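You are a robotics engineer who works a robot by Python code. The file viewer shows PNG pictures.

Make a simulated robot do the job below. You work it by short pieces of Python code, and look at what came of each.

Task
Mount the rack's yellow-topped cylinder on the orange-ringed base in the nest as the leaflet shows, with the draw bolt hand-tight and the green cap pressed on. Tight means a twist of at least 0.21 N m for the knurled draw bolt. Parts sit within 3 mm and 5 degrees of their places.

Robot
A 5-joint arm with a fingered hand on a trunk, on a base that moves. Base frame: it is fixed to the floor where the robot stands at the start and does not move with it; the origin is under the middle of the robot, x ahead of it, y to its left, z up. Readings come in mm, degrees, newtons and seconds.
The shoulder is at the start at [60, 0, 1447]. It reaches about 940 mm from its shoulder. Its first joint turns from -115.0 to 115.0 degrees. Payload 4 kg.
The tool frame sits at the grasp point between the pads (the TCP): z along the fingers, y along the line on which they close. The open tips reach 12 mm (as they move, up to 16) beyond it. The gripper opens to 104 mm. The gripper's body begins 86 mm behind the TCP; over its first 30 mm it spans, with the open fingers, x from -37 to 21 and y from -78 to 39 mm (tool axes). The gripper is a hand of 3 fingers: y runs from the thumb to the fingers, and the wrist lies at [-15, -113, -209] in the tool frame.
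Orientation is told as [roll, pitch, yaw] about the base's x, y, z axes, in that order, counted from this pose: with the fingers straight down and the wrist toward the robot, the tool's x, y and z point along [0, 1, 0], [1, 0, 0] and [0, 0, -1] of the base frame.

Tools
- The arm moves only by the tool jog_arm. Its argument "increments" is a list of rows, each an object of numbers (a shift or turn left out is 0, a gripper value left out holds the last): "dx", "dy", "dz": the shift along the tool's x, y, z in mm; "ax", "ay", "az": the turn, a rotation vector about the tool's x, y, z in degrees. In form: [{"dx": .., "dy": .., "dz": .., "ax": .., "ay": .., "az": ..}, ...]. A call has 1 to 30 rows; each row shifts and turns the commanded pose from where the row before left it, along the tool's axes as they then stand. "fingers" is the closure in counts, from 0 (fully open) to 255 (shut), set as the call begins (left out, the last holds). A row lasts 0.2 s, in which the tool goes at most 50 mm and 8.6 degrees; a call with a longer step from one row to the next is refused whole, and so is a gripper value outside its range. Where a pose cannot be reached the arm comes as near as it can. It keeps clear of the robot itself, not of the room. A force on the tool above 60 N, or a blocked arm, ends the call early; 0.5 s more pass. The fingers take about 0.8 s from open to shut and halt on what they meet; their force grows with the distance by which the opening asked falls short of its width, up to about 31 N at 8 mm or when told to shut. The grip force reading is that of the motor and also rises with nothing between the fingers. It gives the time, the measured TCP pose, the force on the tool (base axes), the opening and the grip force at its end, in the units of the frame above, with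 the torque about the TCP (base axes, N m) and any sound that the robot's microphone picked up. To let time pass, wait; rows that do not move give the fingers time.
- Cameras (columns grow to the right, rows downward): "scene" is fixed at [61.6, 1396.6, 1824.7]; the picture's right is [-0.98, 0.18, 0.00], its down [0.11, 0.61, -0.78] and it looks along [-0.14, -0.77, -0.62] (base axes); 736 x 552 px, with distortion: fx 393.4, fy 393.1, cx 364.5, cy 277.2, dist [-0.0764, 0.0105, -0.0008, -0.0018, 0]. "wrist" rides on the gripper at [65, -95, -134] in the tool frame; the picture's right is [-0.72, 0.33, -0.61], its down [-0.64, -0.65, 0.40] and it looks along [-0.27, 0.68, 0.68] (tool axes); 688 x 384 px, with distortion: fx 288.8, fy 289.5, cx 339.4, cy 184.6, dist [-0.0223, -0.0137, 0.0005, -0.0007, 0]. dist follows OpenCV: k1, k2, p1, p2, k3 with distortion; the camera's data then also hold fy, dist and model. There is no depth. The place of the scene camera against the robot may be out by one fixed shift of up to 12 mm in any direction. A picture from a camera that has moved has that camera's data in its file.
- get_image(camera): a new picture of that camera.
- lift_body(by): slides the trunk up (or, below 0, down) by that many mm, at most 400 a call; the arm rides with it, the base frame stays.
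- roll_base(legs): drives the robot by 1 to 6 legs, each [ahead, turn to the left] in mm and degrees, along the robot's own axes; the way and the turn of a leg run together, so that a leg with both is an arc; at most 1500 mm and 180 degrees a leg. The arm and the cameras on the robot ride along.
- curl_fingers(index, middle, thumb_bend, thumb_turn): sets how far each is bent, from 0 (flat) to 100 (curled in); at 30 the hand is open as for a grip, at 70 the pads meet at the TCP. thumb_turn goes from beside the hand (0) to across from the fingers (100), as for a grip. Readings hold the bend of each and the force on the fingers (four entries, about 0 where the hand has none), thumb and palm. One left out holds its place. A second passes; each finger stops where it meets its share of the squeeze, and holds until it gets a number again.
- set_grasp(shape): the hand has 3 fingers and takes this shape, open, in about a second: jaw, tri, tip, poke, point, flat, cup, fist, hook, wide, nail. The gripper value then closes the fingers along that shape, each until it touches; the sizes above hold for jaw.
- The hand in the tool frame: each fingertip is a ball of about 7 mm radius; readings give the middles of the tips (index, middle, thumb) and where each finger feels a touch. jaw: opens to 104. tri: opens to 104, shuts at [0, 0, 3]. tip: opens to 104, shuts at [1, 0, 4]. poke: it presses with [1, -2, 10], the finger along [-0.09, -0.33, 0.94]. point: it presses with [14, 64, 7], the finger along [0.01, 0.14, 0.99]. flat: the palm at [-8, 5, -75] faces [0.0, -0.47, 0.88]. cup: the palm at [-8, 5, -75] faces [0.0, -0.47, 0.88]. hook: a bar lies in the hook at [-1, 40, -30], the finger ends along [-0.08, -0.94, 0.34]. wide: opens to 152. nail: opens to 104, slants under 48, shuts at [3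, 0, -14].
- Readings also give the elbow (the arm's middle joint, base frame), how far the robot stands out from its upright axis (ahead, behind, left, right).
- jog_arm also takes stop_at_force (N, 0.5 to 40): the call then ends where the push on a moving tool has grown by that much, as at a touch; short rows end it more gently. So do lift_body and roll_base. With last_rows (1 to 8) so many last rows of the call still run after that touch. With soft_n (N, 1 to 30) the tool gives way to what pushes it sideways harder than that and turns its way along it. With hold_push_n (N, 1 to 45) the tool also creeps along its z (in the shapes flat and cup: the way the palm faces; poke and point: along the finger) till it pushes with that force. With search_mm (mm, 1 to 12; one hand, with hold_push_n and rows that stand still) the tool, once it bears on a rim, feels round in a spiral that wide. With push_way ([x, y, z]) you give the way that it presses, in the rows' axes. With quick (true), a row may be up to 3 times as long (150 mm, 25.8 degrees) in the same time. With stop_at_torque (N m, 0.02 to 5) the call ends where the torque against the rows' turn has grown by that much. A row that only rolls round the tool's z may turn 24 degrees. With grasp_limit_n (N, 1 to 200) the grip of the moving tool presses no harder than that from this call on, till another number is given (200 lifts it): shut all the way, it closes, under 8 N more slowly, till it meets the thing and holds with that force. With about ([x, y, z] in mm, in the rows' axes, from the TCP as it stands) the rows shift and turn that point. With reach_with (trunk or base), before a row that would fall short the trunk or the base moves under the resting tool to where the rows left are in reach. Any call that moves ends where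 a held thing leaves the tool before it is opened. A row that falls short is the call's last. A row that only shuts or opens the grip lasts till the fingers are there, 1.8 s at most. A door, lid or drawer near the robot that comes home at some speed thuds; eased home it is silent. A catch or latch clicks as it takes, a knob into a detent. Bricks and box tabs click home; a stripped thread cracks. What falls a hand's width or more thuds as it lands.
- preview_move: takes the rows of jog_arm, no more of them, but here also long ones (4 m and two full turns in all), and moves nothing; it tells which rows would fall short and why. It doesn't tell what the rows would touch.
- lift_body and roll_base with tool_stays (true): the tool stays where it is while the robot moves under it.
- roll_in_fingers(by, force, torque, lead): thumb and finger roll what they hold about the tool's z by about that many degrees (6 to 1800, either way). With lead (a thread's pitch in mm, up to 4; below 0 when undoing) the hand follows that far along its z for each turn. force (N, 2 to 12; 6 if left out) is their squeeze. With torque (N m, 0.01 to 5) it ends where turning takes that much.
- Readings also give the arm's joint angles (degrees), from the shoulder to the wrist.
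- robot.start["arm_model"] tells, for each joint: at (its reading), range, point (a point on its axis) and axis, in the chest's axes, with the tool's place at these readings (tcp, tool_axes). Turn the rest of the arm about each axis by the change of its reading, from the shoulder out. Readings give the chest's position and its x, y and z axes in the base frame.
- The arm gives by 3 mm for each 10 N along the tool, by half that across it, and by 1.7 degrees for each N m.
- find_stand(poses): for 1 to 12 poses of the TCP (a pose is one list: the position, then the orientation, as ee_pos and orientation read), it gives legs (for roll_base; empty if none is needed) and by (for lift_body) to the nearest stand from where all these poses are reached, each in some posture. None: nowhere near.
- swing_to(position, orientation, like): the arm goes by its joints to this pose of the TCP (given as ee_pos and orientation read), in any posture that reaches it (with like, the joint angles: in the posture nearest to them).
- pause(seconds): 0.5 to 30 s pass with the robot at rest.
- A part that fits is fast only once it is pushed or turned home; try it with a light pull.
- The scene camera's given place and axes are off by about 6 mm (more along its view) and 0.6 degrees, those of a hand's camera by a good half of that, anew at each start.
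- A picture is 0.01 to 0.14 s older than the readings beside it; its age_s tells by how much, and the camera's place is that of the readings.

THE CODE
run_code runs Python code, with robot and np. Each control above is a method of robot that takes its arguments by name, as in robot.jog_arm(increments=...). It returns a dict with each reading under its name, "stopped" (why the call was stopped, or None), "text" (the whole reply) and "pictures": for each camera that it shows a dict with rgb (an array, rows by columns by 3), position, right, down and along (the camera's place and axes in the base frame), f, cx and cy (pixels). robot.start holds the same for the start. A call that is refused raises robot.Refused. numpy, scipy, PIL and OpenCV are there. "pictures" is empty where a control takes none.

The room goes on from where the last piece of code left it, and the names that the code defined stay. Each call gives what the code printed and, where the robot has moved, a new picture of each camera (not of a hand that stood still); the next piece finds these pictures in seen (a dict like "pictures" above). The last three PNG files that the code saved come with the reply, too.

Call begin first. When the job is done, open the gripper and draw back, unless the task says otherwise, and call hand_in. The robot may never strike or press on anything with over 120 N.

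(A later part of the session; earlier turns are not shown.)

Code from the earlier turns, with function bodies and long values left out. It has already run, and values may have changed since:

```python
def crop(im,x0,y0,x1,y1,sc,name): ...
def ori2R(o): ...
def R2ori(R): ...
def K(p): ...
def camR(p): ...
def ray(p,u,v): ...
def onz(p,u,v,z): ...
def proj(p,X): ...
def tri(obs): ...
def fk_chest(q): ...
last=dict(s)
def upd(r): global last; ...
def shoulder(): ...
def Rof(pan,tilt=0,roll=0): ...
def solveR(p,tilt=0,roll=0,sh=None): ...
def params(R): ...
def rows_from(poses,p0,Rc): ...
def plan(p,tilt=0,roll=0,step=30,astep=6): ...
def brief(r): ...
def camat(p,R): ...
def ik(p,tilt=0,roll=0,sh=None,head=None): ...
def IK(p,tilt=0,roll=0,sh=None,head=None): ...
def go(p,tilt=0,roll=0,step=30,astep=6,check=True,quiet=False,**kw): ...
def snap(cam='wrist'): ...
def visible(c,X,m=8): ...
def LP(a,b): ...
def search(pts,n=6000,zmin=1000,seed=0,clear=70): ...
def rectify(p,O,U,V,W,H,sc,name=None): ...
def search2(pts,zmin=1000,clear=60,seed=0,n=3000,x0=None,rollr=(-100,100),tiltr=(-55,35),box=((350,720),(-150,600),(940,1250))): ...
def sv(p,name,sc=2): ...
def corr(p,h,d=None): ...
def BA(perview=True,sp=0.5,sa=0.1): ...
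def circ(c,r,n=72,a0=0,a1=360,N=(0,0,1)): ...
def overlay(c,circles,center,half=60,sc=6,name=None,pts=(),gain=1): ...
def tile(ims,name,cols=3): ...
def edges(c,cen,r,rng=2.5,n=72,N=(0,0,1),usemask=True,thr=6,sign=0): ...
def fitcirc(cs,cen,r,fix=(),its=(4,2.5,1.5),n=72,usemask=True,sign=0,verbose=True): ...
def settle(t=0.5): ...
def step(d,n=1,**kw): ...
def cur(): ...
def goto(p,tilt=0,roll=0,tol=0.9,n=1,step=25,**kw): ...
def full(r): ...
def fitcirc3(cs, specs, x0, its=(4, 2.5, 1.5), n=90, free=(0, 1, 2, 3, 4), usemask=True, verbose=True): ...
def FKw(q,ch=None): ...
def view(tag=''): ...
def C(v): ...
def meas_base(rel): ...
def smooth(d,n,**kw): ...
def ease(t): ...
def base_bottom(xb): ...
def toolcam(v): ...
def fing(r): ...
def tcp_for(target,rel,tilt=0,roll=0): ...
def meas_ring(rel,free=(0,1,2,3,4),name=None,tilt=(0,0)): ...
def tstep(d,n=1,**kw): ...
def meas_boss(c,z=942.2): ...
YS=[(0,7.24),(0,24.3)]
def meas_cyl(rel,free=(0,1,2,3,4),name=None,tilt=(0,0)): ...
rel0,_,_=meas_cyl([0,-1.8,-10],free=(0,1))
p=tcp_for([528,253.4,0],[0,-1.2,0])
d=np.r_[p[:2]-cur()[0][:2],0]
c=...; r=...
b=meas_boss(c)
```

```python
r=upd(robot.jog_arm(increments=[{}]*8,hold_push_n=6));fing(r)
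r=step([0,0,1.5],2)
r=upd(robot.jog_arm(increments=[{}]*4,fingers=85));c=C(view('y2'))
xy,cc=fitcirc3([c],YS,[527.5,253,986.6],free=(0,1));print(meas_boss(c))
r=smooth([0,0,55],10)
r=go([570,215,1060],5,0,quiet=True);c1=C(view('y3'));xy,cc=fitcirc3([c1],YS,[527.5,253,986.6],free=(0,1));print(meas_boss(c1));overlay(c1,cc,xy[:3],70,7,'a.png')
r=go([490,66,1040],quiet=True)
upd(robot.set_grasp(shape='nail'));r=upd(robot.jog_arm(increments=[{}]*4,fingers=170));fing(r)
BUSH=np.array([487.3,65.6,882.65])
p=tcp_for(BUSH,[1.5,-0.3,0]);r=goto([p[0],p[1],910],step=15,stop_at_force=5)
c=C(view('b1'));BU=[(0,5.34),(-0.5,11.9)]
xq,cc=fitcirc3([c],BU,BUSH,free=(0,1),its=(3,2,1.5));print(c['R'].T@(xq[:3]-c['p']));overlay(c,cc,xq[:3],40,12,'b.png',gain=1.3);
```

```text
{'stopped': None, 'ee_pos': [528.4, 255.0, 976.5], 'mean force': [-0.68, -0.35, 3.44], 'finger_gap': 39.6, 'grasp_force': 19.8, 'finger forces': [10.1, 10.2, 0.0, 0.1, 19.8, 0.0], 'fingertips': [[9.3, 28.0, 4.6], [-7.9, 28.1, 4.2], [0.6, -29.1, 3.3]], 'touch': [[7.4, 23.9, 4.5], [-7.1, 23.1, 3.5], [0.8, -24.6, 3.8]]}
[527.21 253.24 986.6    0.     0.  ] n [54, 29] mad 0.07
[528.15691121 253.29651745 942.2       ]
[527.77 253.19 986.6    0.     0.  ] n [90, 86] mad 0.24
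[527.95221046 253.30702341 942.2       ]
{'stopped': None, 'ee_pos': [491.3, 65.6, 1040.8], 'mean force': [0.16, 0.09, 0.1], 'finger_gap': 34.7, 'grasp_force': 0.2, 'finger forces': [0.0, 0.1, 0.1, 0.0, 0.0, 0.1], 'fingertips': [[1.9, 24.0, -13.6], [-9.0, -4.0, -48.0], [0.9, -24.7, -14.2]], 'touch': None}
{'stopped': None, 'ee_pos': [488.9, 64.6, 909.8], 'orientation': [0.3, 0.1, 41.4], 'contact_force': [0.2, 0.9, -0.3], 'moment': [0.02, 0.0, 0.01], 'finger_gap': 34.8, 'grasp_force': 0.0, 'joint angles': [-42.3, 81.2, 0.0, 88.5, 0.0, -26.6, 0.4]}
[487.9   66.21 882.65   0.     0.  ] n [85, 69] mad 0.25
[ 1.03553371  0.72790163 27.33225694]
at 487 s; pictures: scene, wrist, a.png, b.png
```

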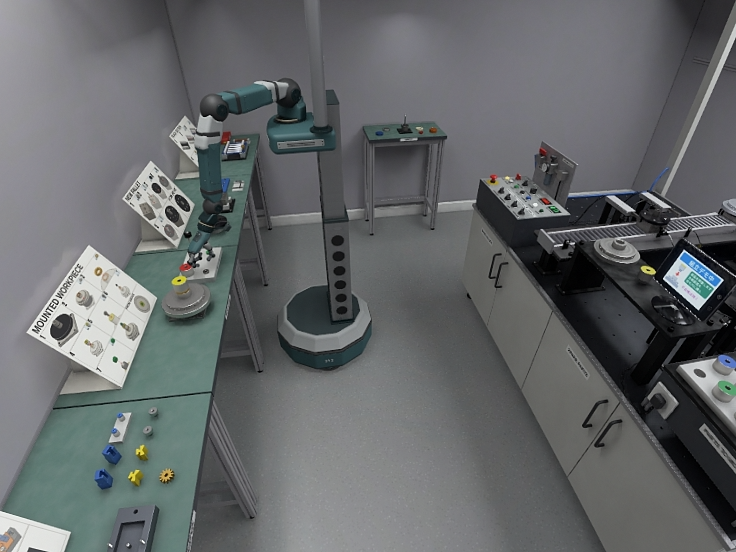

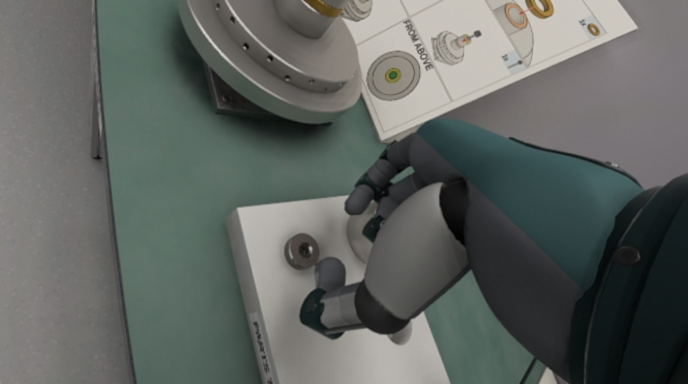

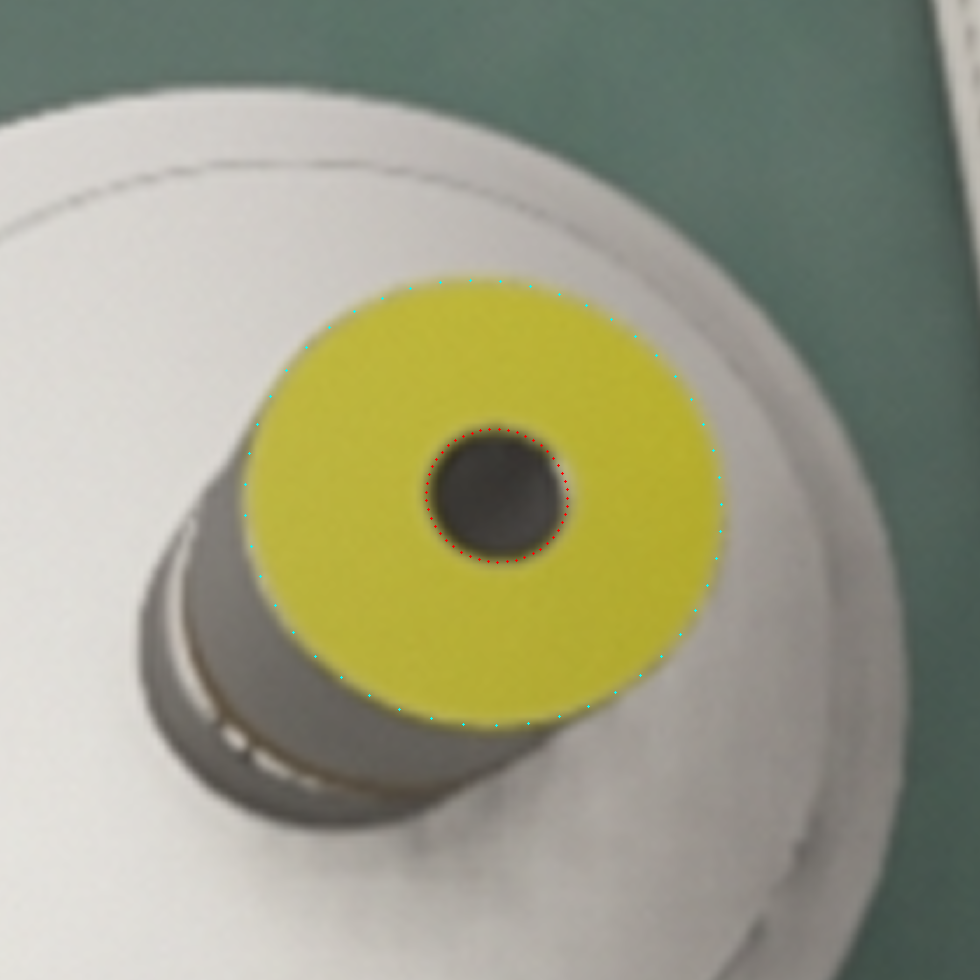

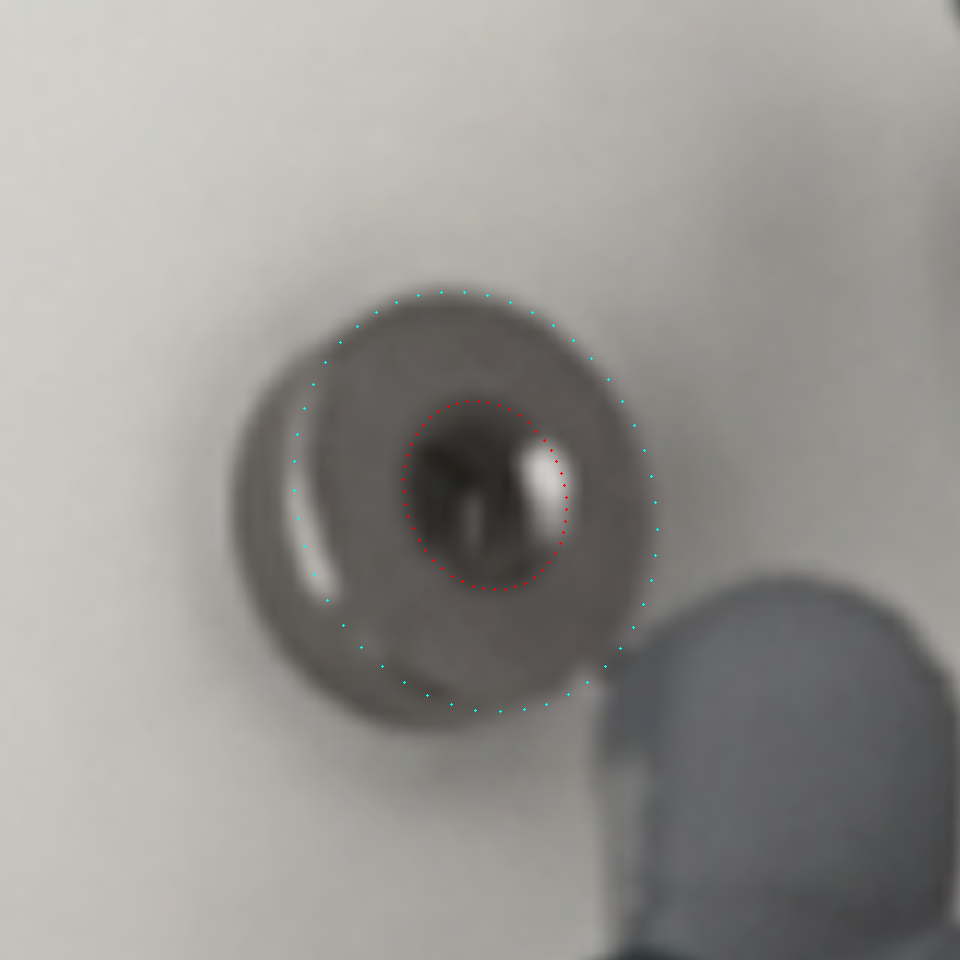

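```python
BU=[(0,5.34),(-0.5,11.6)]
def meas_bush(rel,free=(0,1),name=None,tilt=(0,0)):
    c=C(view('u'));x_,cc=fitcirc3([c],BU,[*(c['p']+c['R']@np.array(rel)),*tilt],usemask=False,free=free,its=(3,2,1.5),verbose=False);rel=c['R'].T@(x_[:3]-c['p'])
    print('bush',np.round(x_,2),'tcp',np.round(c['p'],2),'rel',np.round(rel,2),last['mean force'])
    if name: overlay(c,cc+[(cc[0][0]-8.3*cc[0][2],11.7,cc[0][2])],x_[:3]-[0,0,8],45,11,name,gain=1.4)
    return rel,x_,c
upd(robot.jog_arm(increments=[{}]*2,fingers=178))
r=step([0.3,0.6,-28],6,stop_at_force=4);print(r['stopped']);settle()
rel,xq,c=meas_bush([1,0,cur()[0][2]-882.65])
d=c['R']@np.array([rel[0]-1.3,rel[1]+0.3,0])
r=step([d[0],d[1],-3],3,stop_at_force=4)
r=step([0,0,-15],14,stop_at_force=2.5);print(r['stopped']);r=settle();fing(r)
r=upd(robot.jog_arm(increments=[{}]*6,hold_push_n=4));fing(r)
rel,xq,c=meas_bush([1,0,cur()[0][2]-882.65],name='a.png')
```

```text
None
bush [487.83  65.84 882.92   0.     0.  ] tcp [489.01  64.41 882.15] rel [ 1.86  0.07 -0.76] [-0.08, 0.26, -0.23]
stopped in row 14: the force on the tool changed by as much as was asked; the commanded pose now lies on the row's line, as far along as the tool got
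{'stopped': None, 'ee_pos': [488.2, 65.9, 865.9], 'mean force': [0.36, 0.51, 2.62], 'finger_gap': 31.8, 'grasp_force': 0.0, 'finger forces': [3.4, 0.1, 0.0, 0.1, 0.1, 0.1], 'fingertips': [[2.2, 23.4, -13.4], [-9.0, -4.0, -48.0], [2.2, -23.0, -15.1]], 'touch': [[4.9, 19.1, -7.0], None, None]}
{'stopped': None, 'ee_pos': [488.1, 65.8, 865.8], 'mean force': [-0.37, 0.58, 3.62], 'finger_gap': 32.0, 'grasp_force': 0.0, 'finger forces': [4.9, 0.0, 0.0, 0.0, 0.0, 0.1], 'fingertips': [[2.2, 23.4, -13.4], [-9.0, -4.0, -48.0], [2.2, -23.0, -15.1]], 'touch': [[5.3, 19.1, -6.7], None, None]}
bush [486.28  66.12 883.04   0.     0.  ] tcp [487.45  65.65 866.82] rel [  1.18  -0.53 -16.22] [-0.67, 0.22, 4.82]
at 497 s; pictures: scene, wrist, a.png
```

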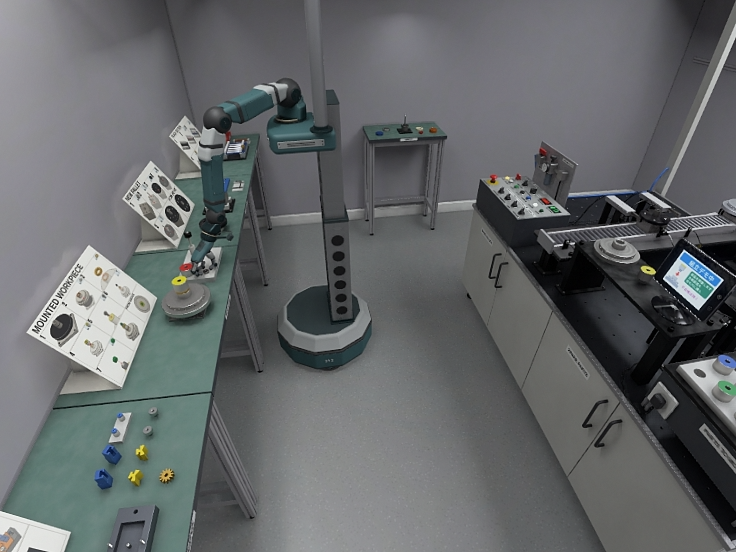

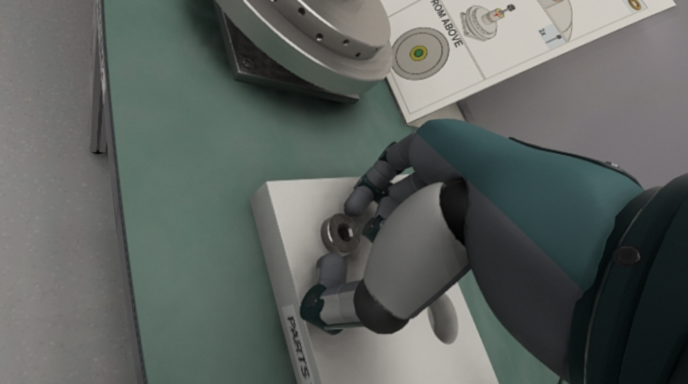

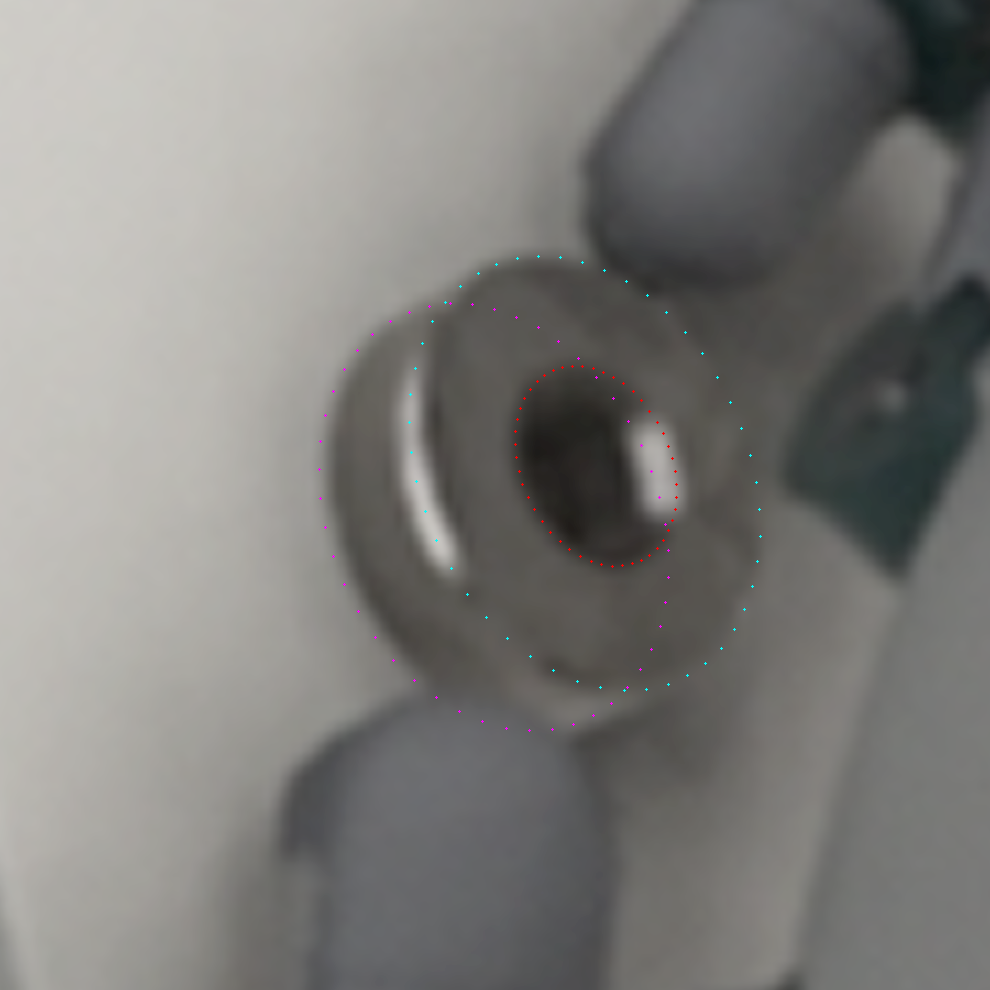

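```python
r=upd(robot.jog_arm(increments=[{}]*8,fingers=255,grasp_limit_n=6,hold_push_n=3));fing(r)
rel,xq,c=meas_bush(rel)
for i in range(3):
    r=step([0,0,3],3,stop_at_force=5);r=settle();fing(r)
rel,xq,c=meas_bush(rel,free=(0,1,2),name='a.png')
```

```text
{'stopped': None, 'ee_pos': [488.7, 65.3, 867.4], 'mean force': [0.86, 1.01, 3.31], 'finger_gap': 18.1, 'grasp_force': 5.7, 'finger forces': [10.3, 0.1, 0.0, 0.0, 6.7, 0.1], 'fingertips': [[2.4, 15.5, -14.0], [-9.0, -2.8, -58.2], [2.3, -17.8, -15.0]], 'touch': [[2.2, 12.4, -9.8], None, [2.4, -12.0, -12.9]]}
bush [485.82  65.6  883.77   0.     0.  ] tcp [488.49  65.43 867.54] rel [  1.94  -1.89 -16.22] [0.62, 1.54, 3.03]
{'stopped': None, 'ee_pos': [488.3, 64.7, 869.8], 'mean force': [0.96, 0.44, -0.12], 'finger_gap': 18.0, 'grasp_force': 5.6, 'finger forces': [6.1, 0.0, 0.0, 0.0, 4.9, 0.0], 'fingertips': [[2.5, 16.1, -13.4], [-9.0, -2.8, -58.2], [2.7, -17.8, -15.3]], 'touch': [[1.2, 10.6, -9.1], None, [1.3, -11.9, -9.8]]}
{'stopped': None, 'ee_pos': [488.7, 64.9, 872.9], 'mean force': [-0.33, 0.22, -0.2], 'finger_gap': 18.0, 'grasp_force': 6.1, 'finger forces': [6.6, 0.0, 0.0, 0.0, 7.2, 0.0], 'fingertips': [[2.5, 16.5, -13.3], [-9.0, -2.8, -58.2], [1.0, -17.9, -15.4]], 'touch': [[1.1, 11.0, -9.0], None, [-0.1, -11.9, -8.7]]}
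{'stopped': None, 'ee_pos': [489.0, 64.4, 875.7], 'mean force': [-0.17, 0.07, -0.2], 'finger_gap': 18.0, 'grasp_force': 5.8, 'finger forces': [6.5, 0.0, 0.1, 0.0, 7.1, 0.0], 'fingertips': [[2.5, 16.5, -13.3], [-9.0, -2.8, -58.2], [1.0, -17.9, -15.4]], 'touch': [[1.2, 11.3, -9.4], None, [0.1, -11.5, -8.5]]}
bush [482.08  64.77 894.82   0.     0.  ] tcp [488.54  65.44 876.52] rel [  3.85  -5.32 -18.27] [-0.49, 0.08, -0.31]
at 505 s; pictures: scene, wrist, a.png
```

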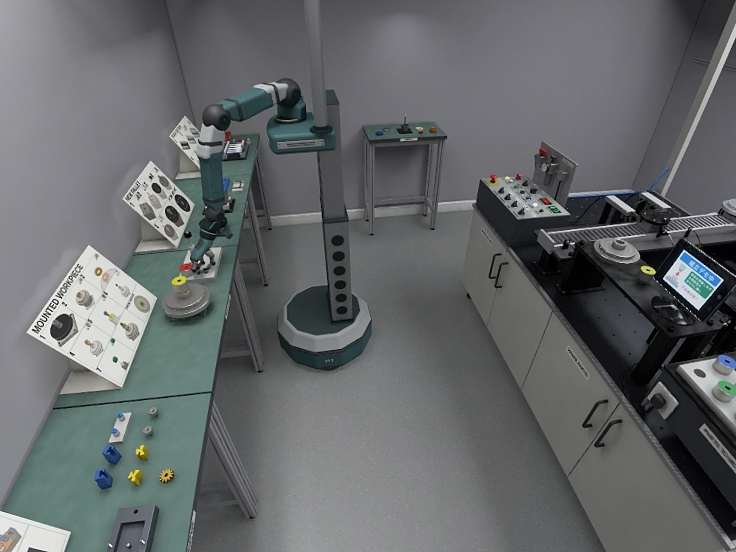

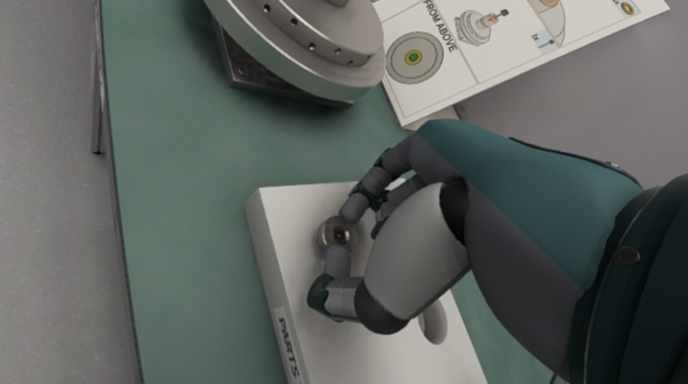

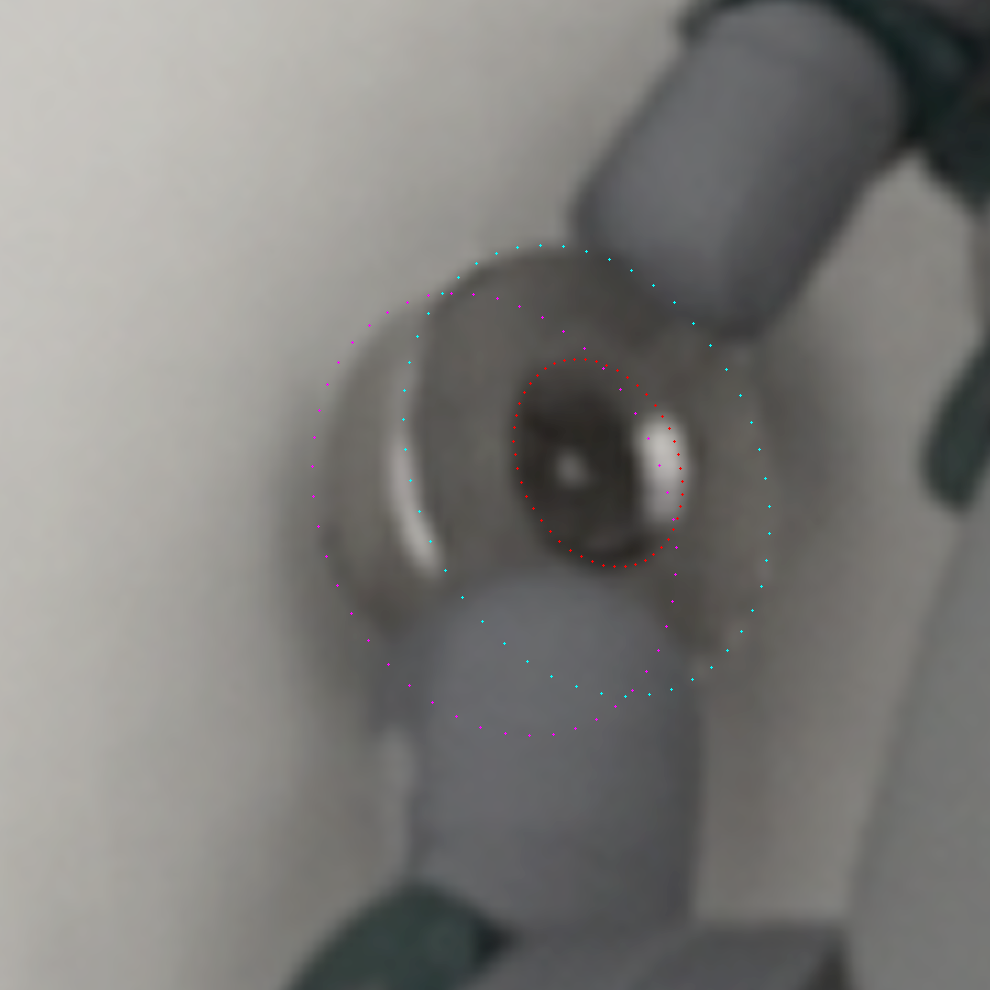

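```python
r=smooth([0,0,30],12,stop_at_force=5);print(r['stopped'])
for z in (-14,-15,-16):
    rel,xq,c=meas_bush([1.5-0.5*(z+15),-1+0.7*(z+15),z])
rel,xq,c=meas_bush([1.5,-1,-15]);fing(last)
top=xq[:3];overlay(c,[(top,5.34),(top-[0,0,.5],11.6),(top-[0,0,8.3],11.7),(top-[0,0,24],6.3)],top-[0,0,10],45,11,'a.png',gain=1.5);
```

```text
None
bush [485.26  65.34 919.5    0.     0.  ] tcp [488.32  65.02 905.5 ] rel [  2.31  -2.11 -13.99] [-0.5, -0.24, -0.13]
bush [484.14  65.2  920.48   0.     0.  ] tcp [488.29  65.02 905.47] rel [  2.93  -3.02 -14.99] [-0.44, -0.02, -0.25]
bush [483.22  65.05 921.48   0.     0.  ] tcp [488.29  65.02 905.47] rel [  3.43  -3.82 -15.99] [-0.26, -0.48, -0.6]
bush [484.62  65.14 920.51   0.     0.  ] tcp [488.32  65.02 905.5 ] rel [  2.59  -2.72 -14.99] [0.24, 0.15, 0.01]
{'stopped': None, 'ee_pos': [487.8, 65.0, 905.4], 'mean force': [0.24, 0.15, 0.01], 'finger_gap': 18.0, 'grasp_force': 6.2, 'finger forces': [6.6, 0.0, 0.0, 0.0, 6.8, 0.1], 'fingertips': [[3.3, 16.4, -14.3], [-9.0, -2.8, -58.2], [2.4, -18.7, -15.7]], 'touch': [[1.5, 11.0, -8.6], None, [0.9, -12.2, -8.8]]}
at 509 s; pictures: scene, wrist, a.png
```

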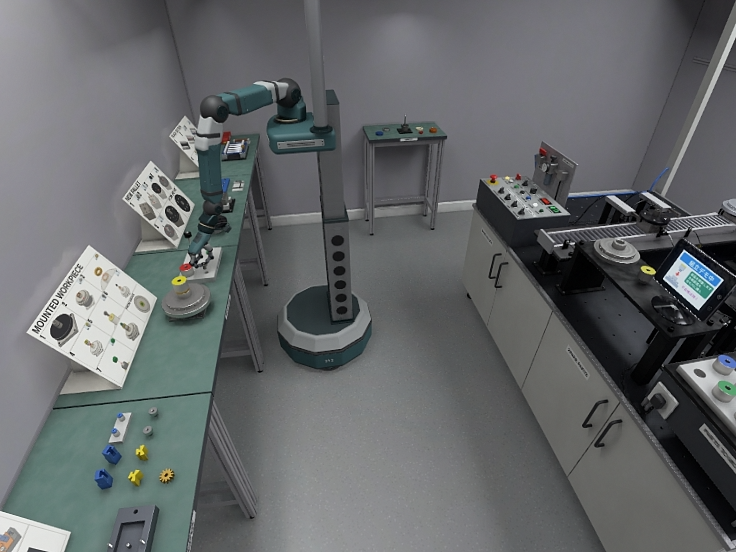

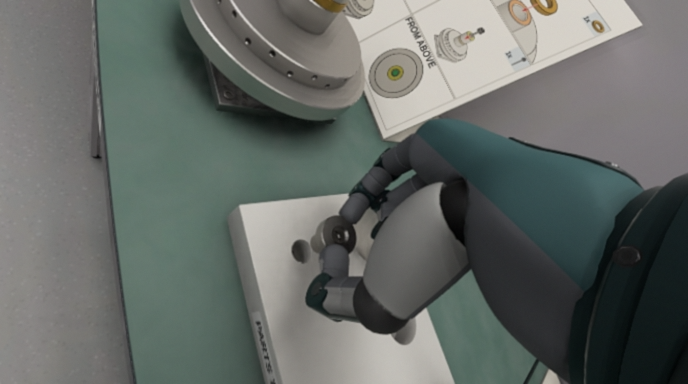

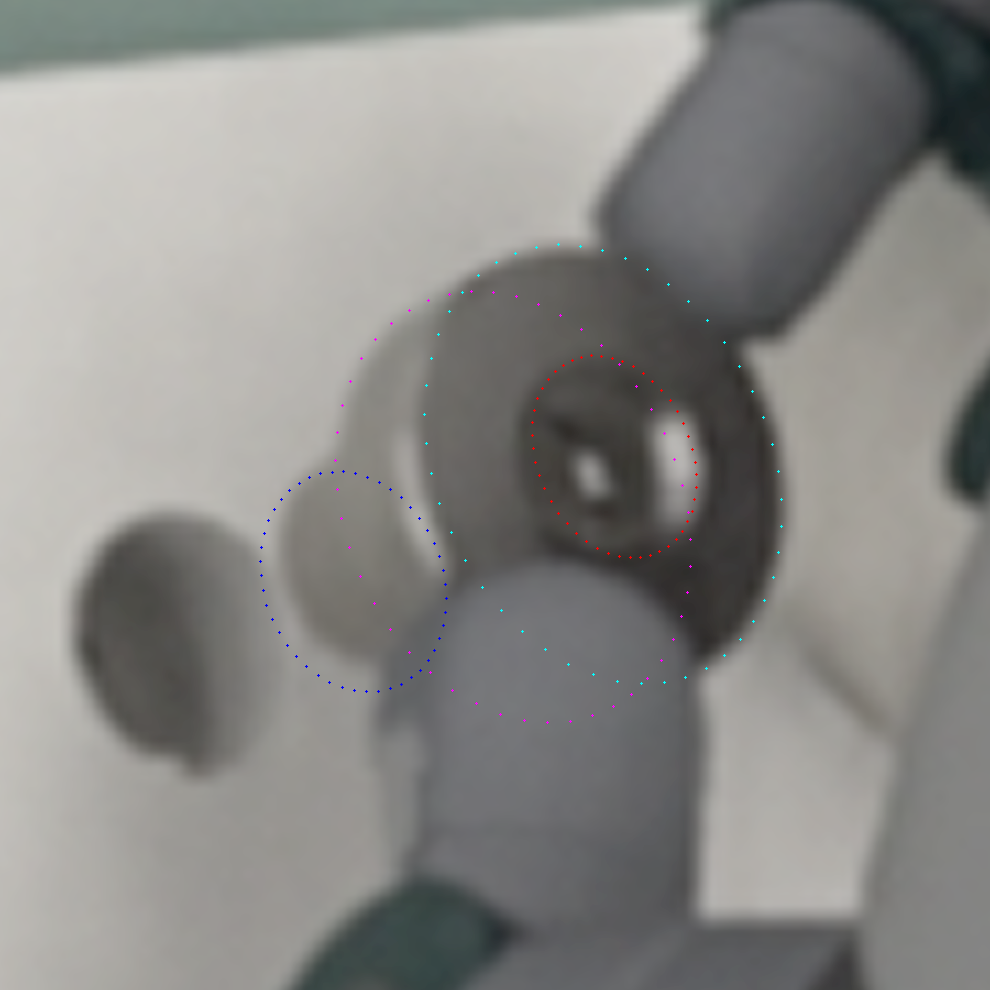

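```python
r=smooth([0,0,1025-cur()[0][2]],14)
HOLE=np.array([527.7,253.2,986.6])
p=tcp_for([*HOLE[:2],0],[2.0,-0.6,0]);d=np.r_[p[:2]-cur()[0][:2],0]
r=smooth(d,20);r=smooth([0,0,1010-cur()[0][2]],8,stop_at_force=3)
def meas_top(c):
    x_,cc=fitcirc3([c],[(0,24.3)],HOLE,free=(0,1),verbose=False);return x_[:3]
rel,xq,c=meas_bush([1.7,-1.3,-13]);h=meas_top(c);print('hole',h,c['R'].T@(h-c['p']),meas_boss(c));fing(last)
top=xq[:3];overlay(c,[(top,5.34),(top-[0,0,.5],11.6),(top-[0,0,23],6.0),(h,7.2),(h,24.3)],top-[0,0,20],60,8,'a.png',gain=1.4);
```

```text
bush [ 529.28  252.07 1023.34    0.      0.  ] tcp [ 530.9   251.83 1010.34] rel [  1.42  -0.87 -13.  ] [-0.18, -0.34, 0.2]
hole [526.95860025 253.65322061 986.6       ] [ 4.15836357 -1.06665918 23.74499939] [527.92002869 253.62791134 942.2       ]
{'stopped': None, 'ee_pos': [531.0, 251.8, 1010.3], 'mean force': [-0.18, -0.34, 0.2], 'finger_gap': 18.3, 'grasp_force': 5.9, 'finger forces': [6.4, 0.0, 0.0, 0.0, 6.6, 0.0], 'fingertips': [[3.3, 16.4, -14.3], [-9.0, -2.8, -58.2], [2.4, -18.7, -15.7]], 'touch': [[0.5, 11.7, -9.5], None, [0.1, -12.1, -8.4]]}
at 519 s; pictures: scene, wrist, a.png
```

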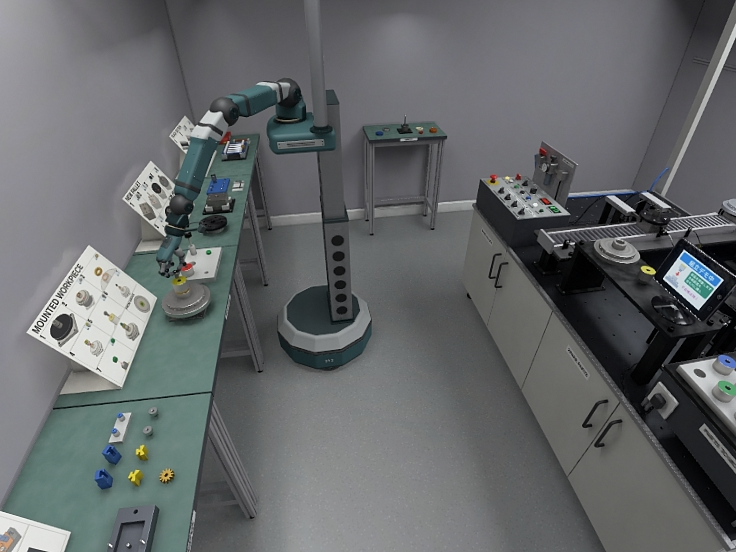

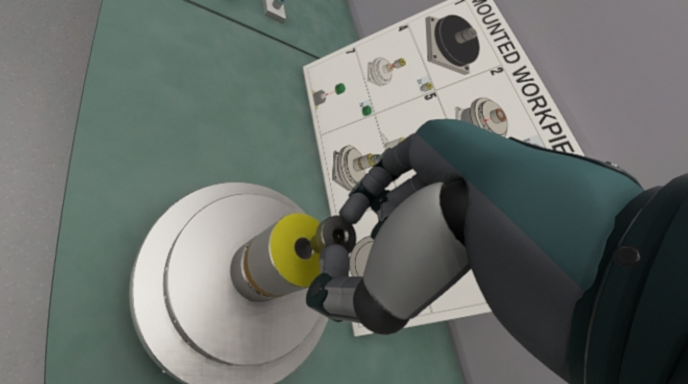

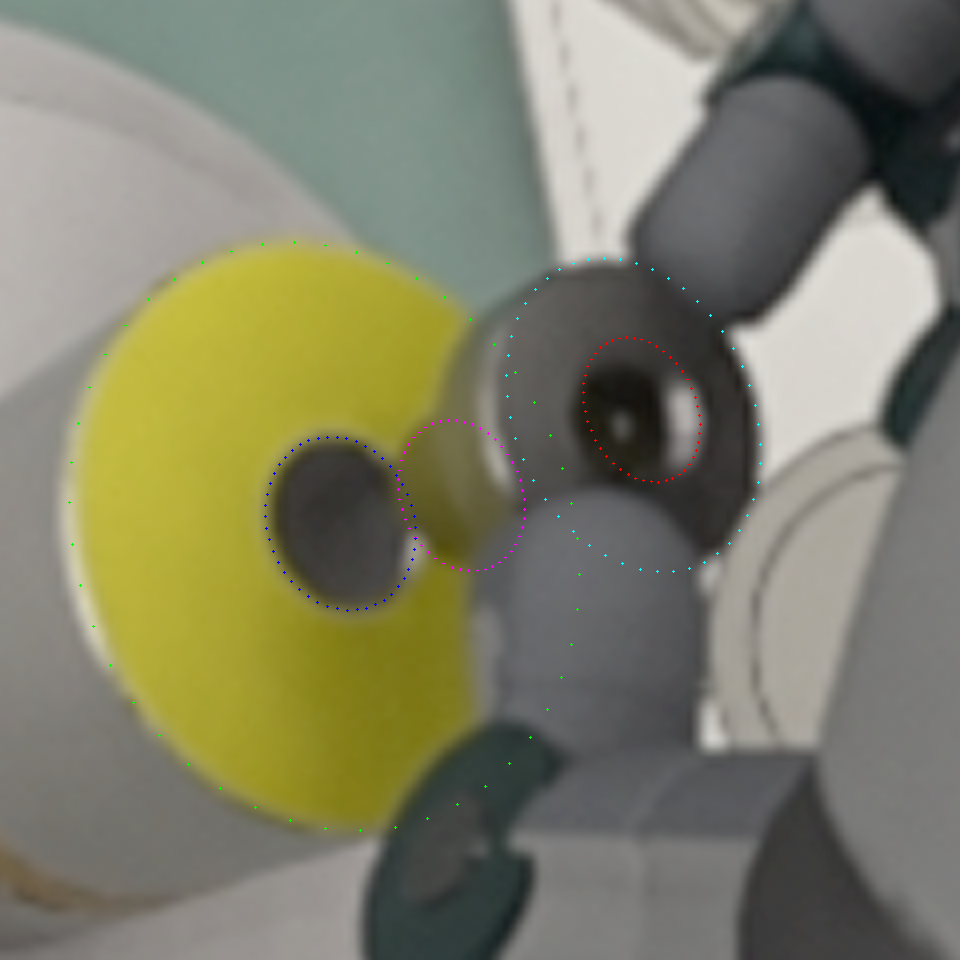

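```python
r=tstep([1.6,-0.3,10],6,stop_at_force=2.5);print(r['stopped'])
def look_bush(name=None):
    rel,xq,c=meas_bush([1.7,-1.3,-13]);h=meas_top(c);print('hole',np.round(h,2),np.round(c['R'].T@(h-c['p']),2),last['touch'])
    top=xq[:3]
    if name: overlay(c,[(top-[0,0,.5],11.6),(h,7.2),(h,24.3)],top-[0,0,15],60,8,name,gain=1.4)
    return c
look_bush('a.png')
for i in range(3):
    r=step([0,0,-2.5],4,stop_at_force=2.5);print(r['stopped']);c=look_bush('b.png')
    if r['stopped'] or last['mean force'][2]>1.2: break
```

```text
None
bush [ 527.3   252.25 1013.05    0.      0.  ] tcp [ 529.97  252.57 1000.04] rel [  1.9  -2.  -13. ] [-0.22, 0.14, -0.47]
hole [527.95 253.3  986.6 ] [ 1.97 -0.68 13.45] [[1.5, 11.4, -9.1], None, [0.0, -12.0, -8.8]]
None
bush [ 527.37  252.75 1011.12    0.      0.  ] tcp [529.98 253.03 998.11] rel [  1.88  -1.92 -13.  ] [-0.09, 0.48, -0.5]
hole [528.03 253.23 986.6 ] [ 1.59 -1.05 11.52] [[2.1, 10.9, -9.4], None, [0.3, -12.2, -8.7]]
stopped in row 4: the force on the tool changed by as much as was asked; the commanded pose now lies on the row's line, as far along as the tool got
bush [ 526.27  252.95 1010.03    0.      0.  ] tcp [528.72 253.03 997.02] rel [  1.88  -1.67 -13.  ] [-1.05, -0.6, 0.18]
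hole [526.89 253.31 986.6 ] [ 1.55 -0.91 10.43] [[2.0, 11.2, -9.2], None, [-0.7, -11.9, -9.0]]
at 525 s; pictures: scene, wrist, a.png, b.png
```

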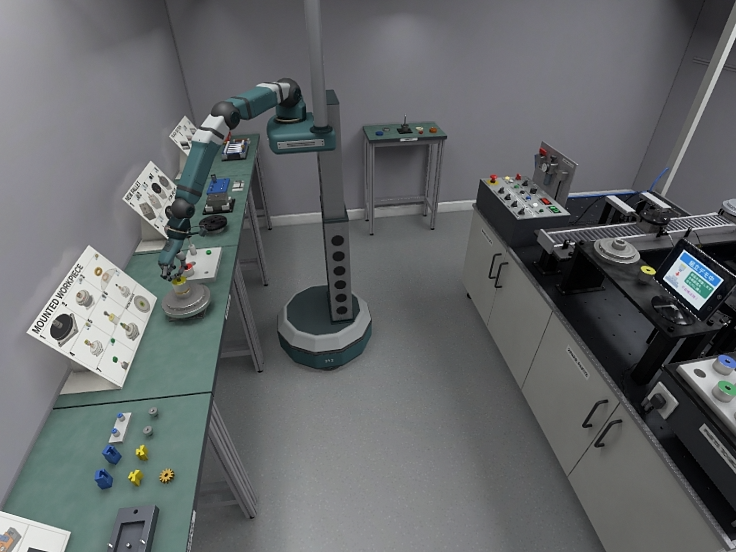

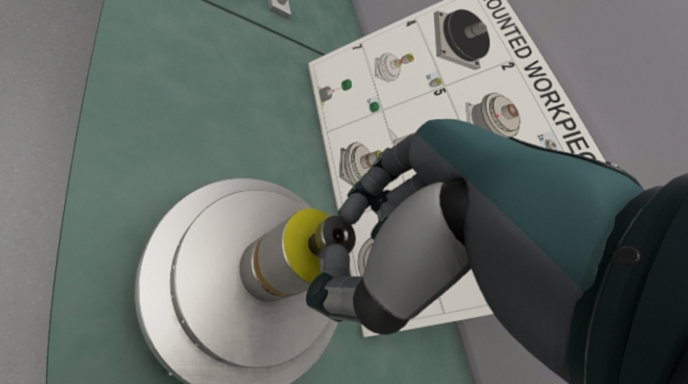

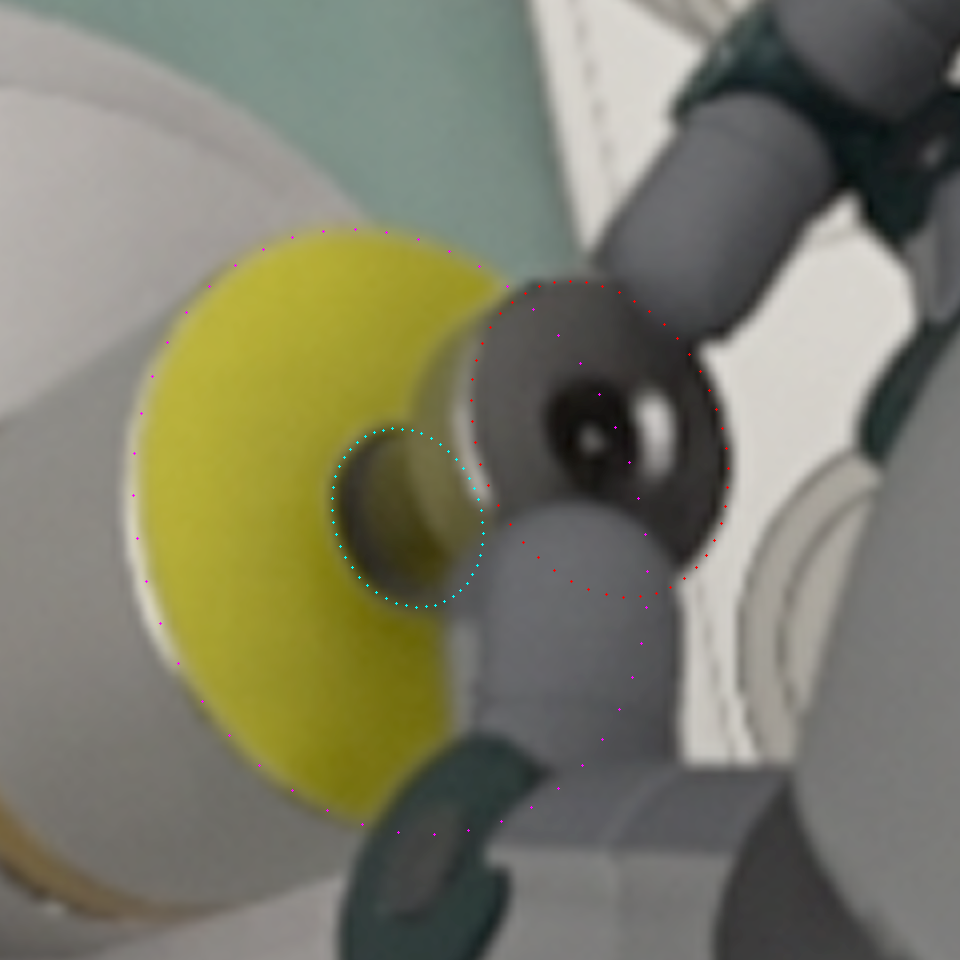

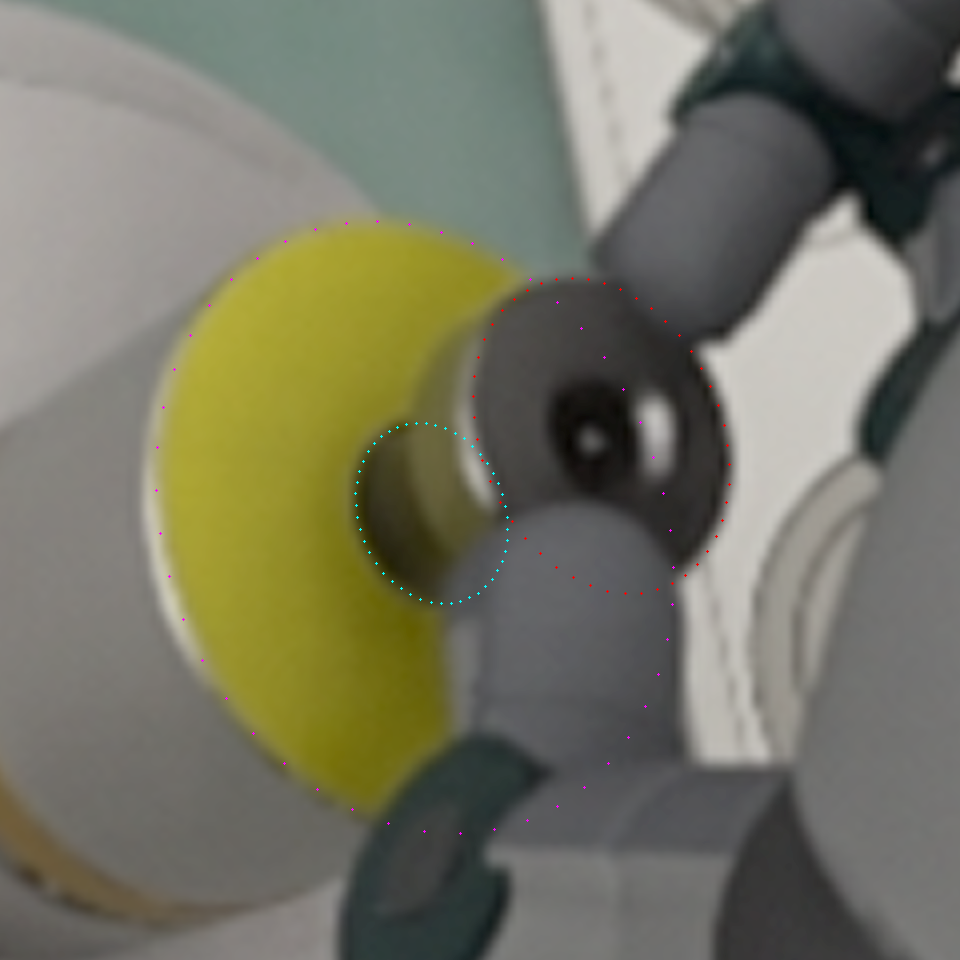

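```python
r=tstep([0,-0.6,0],1)
for i in range(7):
    r=step([0,0,-2.5],4,stop_at_force=3.5);print(r['stopped']);c=look_bush('b.png')
    if r['stopped'] or last['mean force'][2]>1.5: break
```

```text
None
bush [ 526.23  252.67 1008.26    0.      0.  ] tcp [528.79 252.57 995.25] rel [  2.08  -1.61 -13.  ] [-0.44, -0.83, -0.14]
hole [527.34 253.51 986.6 ] [ 1.69 -0.17  8.66] [[0.7, 10.9, -8.4], None, [0.9, -12.2, -9.0]]
None
bush [ 526.29  251.91 1006.2     0.      0.  ] tcp [528.95 251.79 993.19] rel [  2.17  -1.64 -13.  ] [-0.14, -0.14, -0.02]
hole [527.58 253.16 986.6 ] [1.9  0.2  6.59] [[0.5, 10.5, -9.2], None, [1.4, -11.8, -9.6]]
None
bush [ 526.21  252.62 1004.13    0.      0.  ] tcp [529.19 252.34 991.12] rel [  2.52  -1.73 -13.  ] [0.19, -0.73, 0.97]
hole [527.64 253.46 986.6 ] [ 1.89 -0.11  4.53] [[1.8, 11.0, -9.7], None, [0.8, -12.1, -8.2]]
None
bush [ 526.48  253.42 1001.5     0.      0.  ] tcp [529.01 252.74 988.49] rel [  2.46  -1.13 -13.  ] [0.74, -1.11, 2.57]
hole [526.75 253.63 986.6 ] [ 2.31 -0.75  1.9 ] [[2.2, 11.0, -9.2], None, [1.5, -11.6, -8.9]]
at 532 s; pictures: scene, wrist, b.png
```

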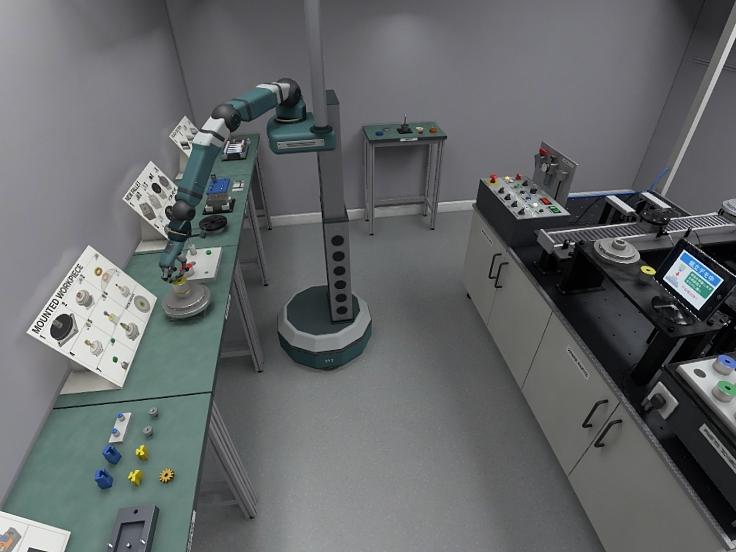

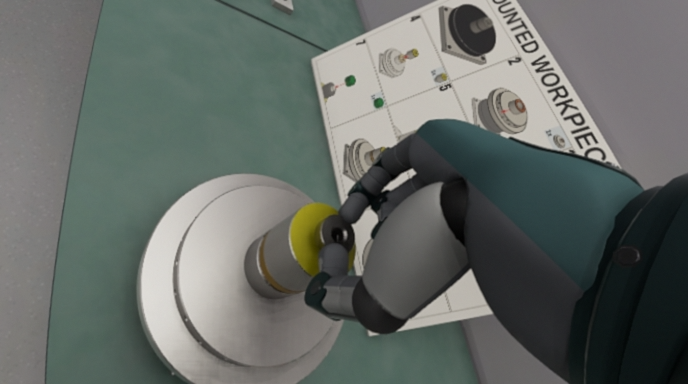

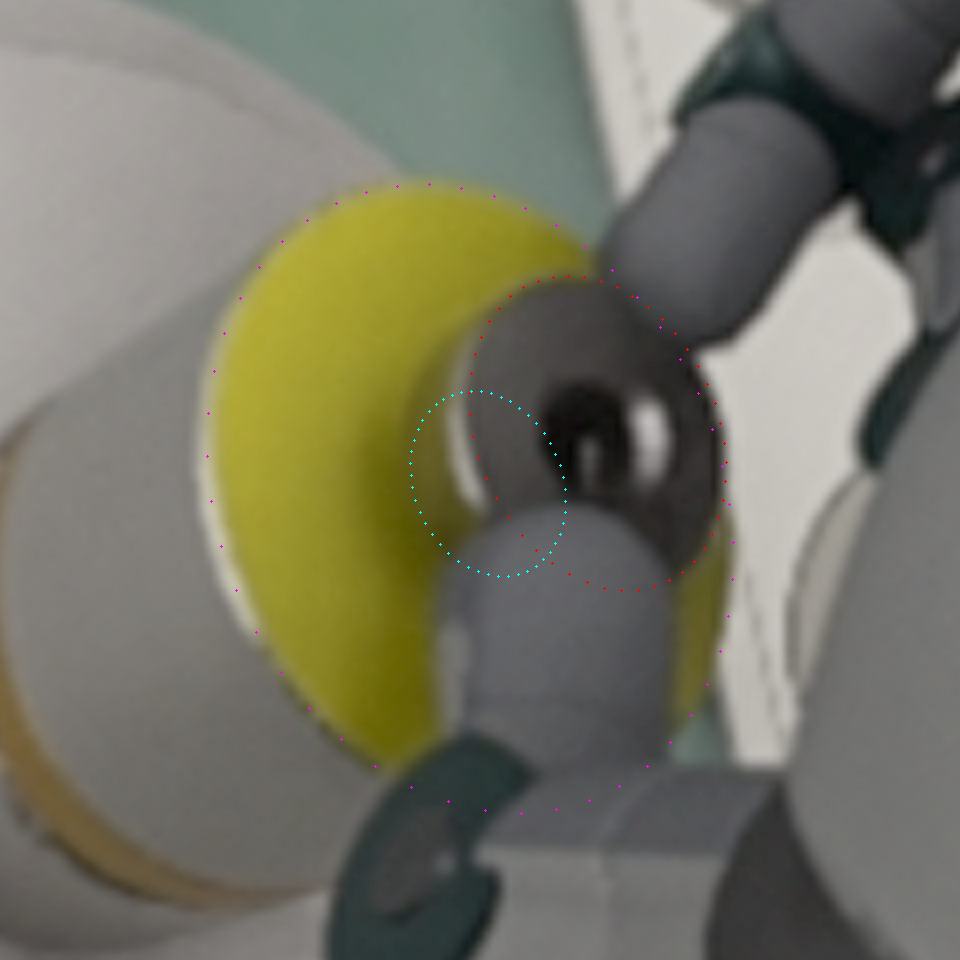

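```python
r=tstep([-0.5,0,0],1);print(settle()['mean force'])
for i in range(4):
    r=step([0,0,-2],4,stop_at_force=4);print(r['stopped']);c=look_bush('b.png')
    if r['stopped'] or last['mean force'][2]>4.5: break
```

```text
[1.26, 0.32, 2.06]
None
bush [526.37 252.84 999.16   0.     0.  ] tcp [528.92 252.06 986.15] rel [  2.5   -1.09 -13.  ] [0.32, 0.09, 1.46]
hole [526.7  253.29 986.6 ] [ 2.5  -0.47 -0.44] [[1.8, 11.0, -10.2], None, [2.1, -11.8, -9.3]]
None
bush [525.42 251.77 997.42   0.     0.  ] tcp [528.1  251.62 984.41] rel [  2.2   -1.66 -13.  ] [0.83, 0.79, 2.17]
hole [525.42 252.76 986.6 ] [ 2.79 -0.84 -2.18] [[1.8, 10.3, -10.4], None, [1.1, -12.1, -8.7]]
None
bush [526.76 251.98 995.52   0.     0.  ] tcp [529.04 251.89 982.51] rel [  1.85  -1.43 -13.  ] [-0.78, -0.78, 0.71]
hole [526.31 252.98 986.6 ] [ 2.8  -0.92 -4.08] [[2.3, 10.9, -9.9], None, [0.3, -12.7, -9.0]]
None
bush [526.77 251.89 994.23   0.     0.  ] tcp [528.82 251.97 981.21] rel [  1.57  -1.42 -13.  ] [-0.32, 0.64, 1.36]
hole [526.42 253.22 986.6 ] [ 2.67 -0.59 -5.37] [[2.5, 11.6, -10.3], None, [0.6, -11.9, -8.9]]
at 539 s; pictures: scene, wrist, b.png
```

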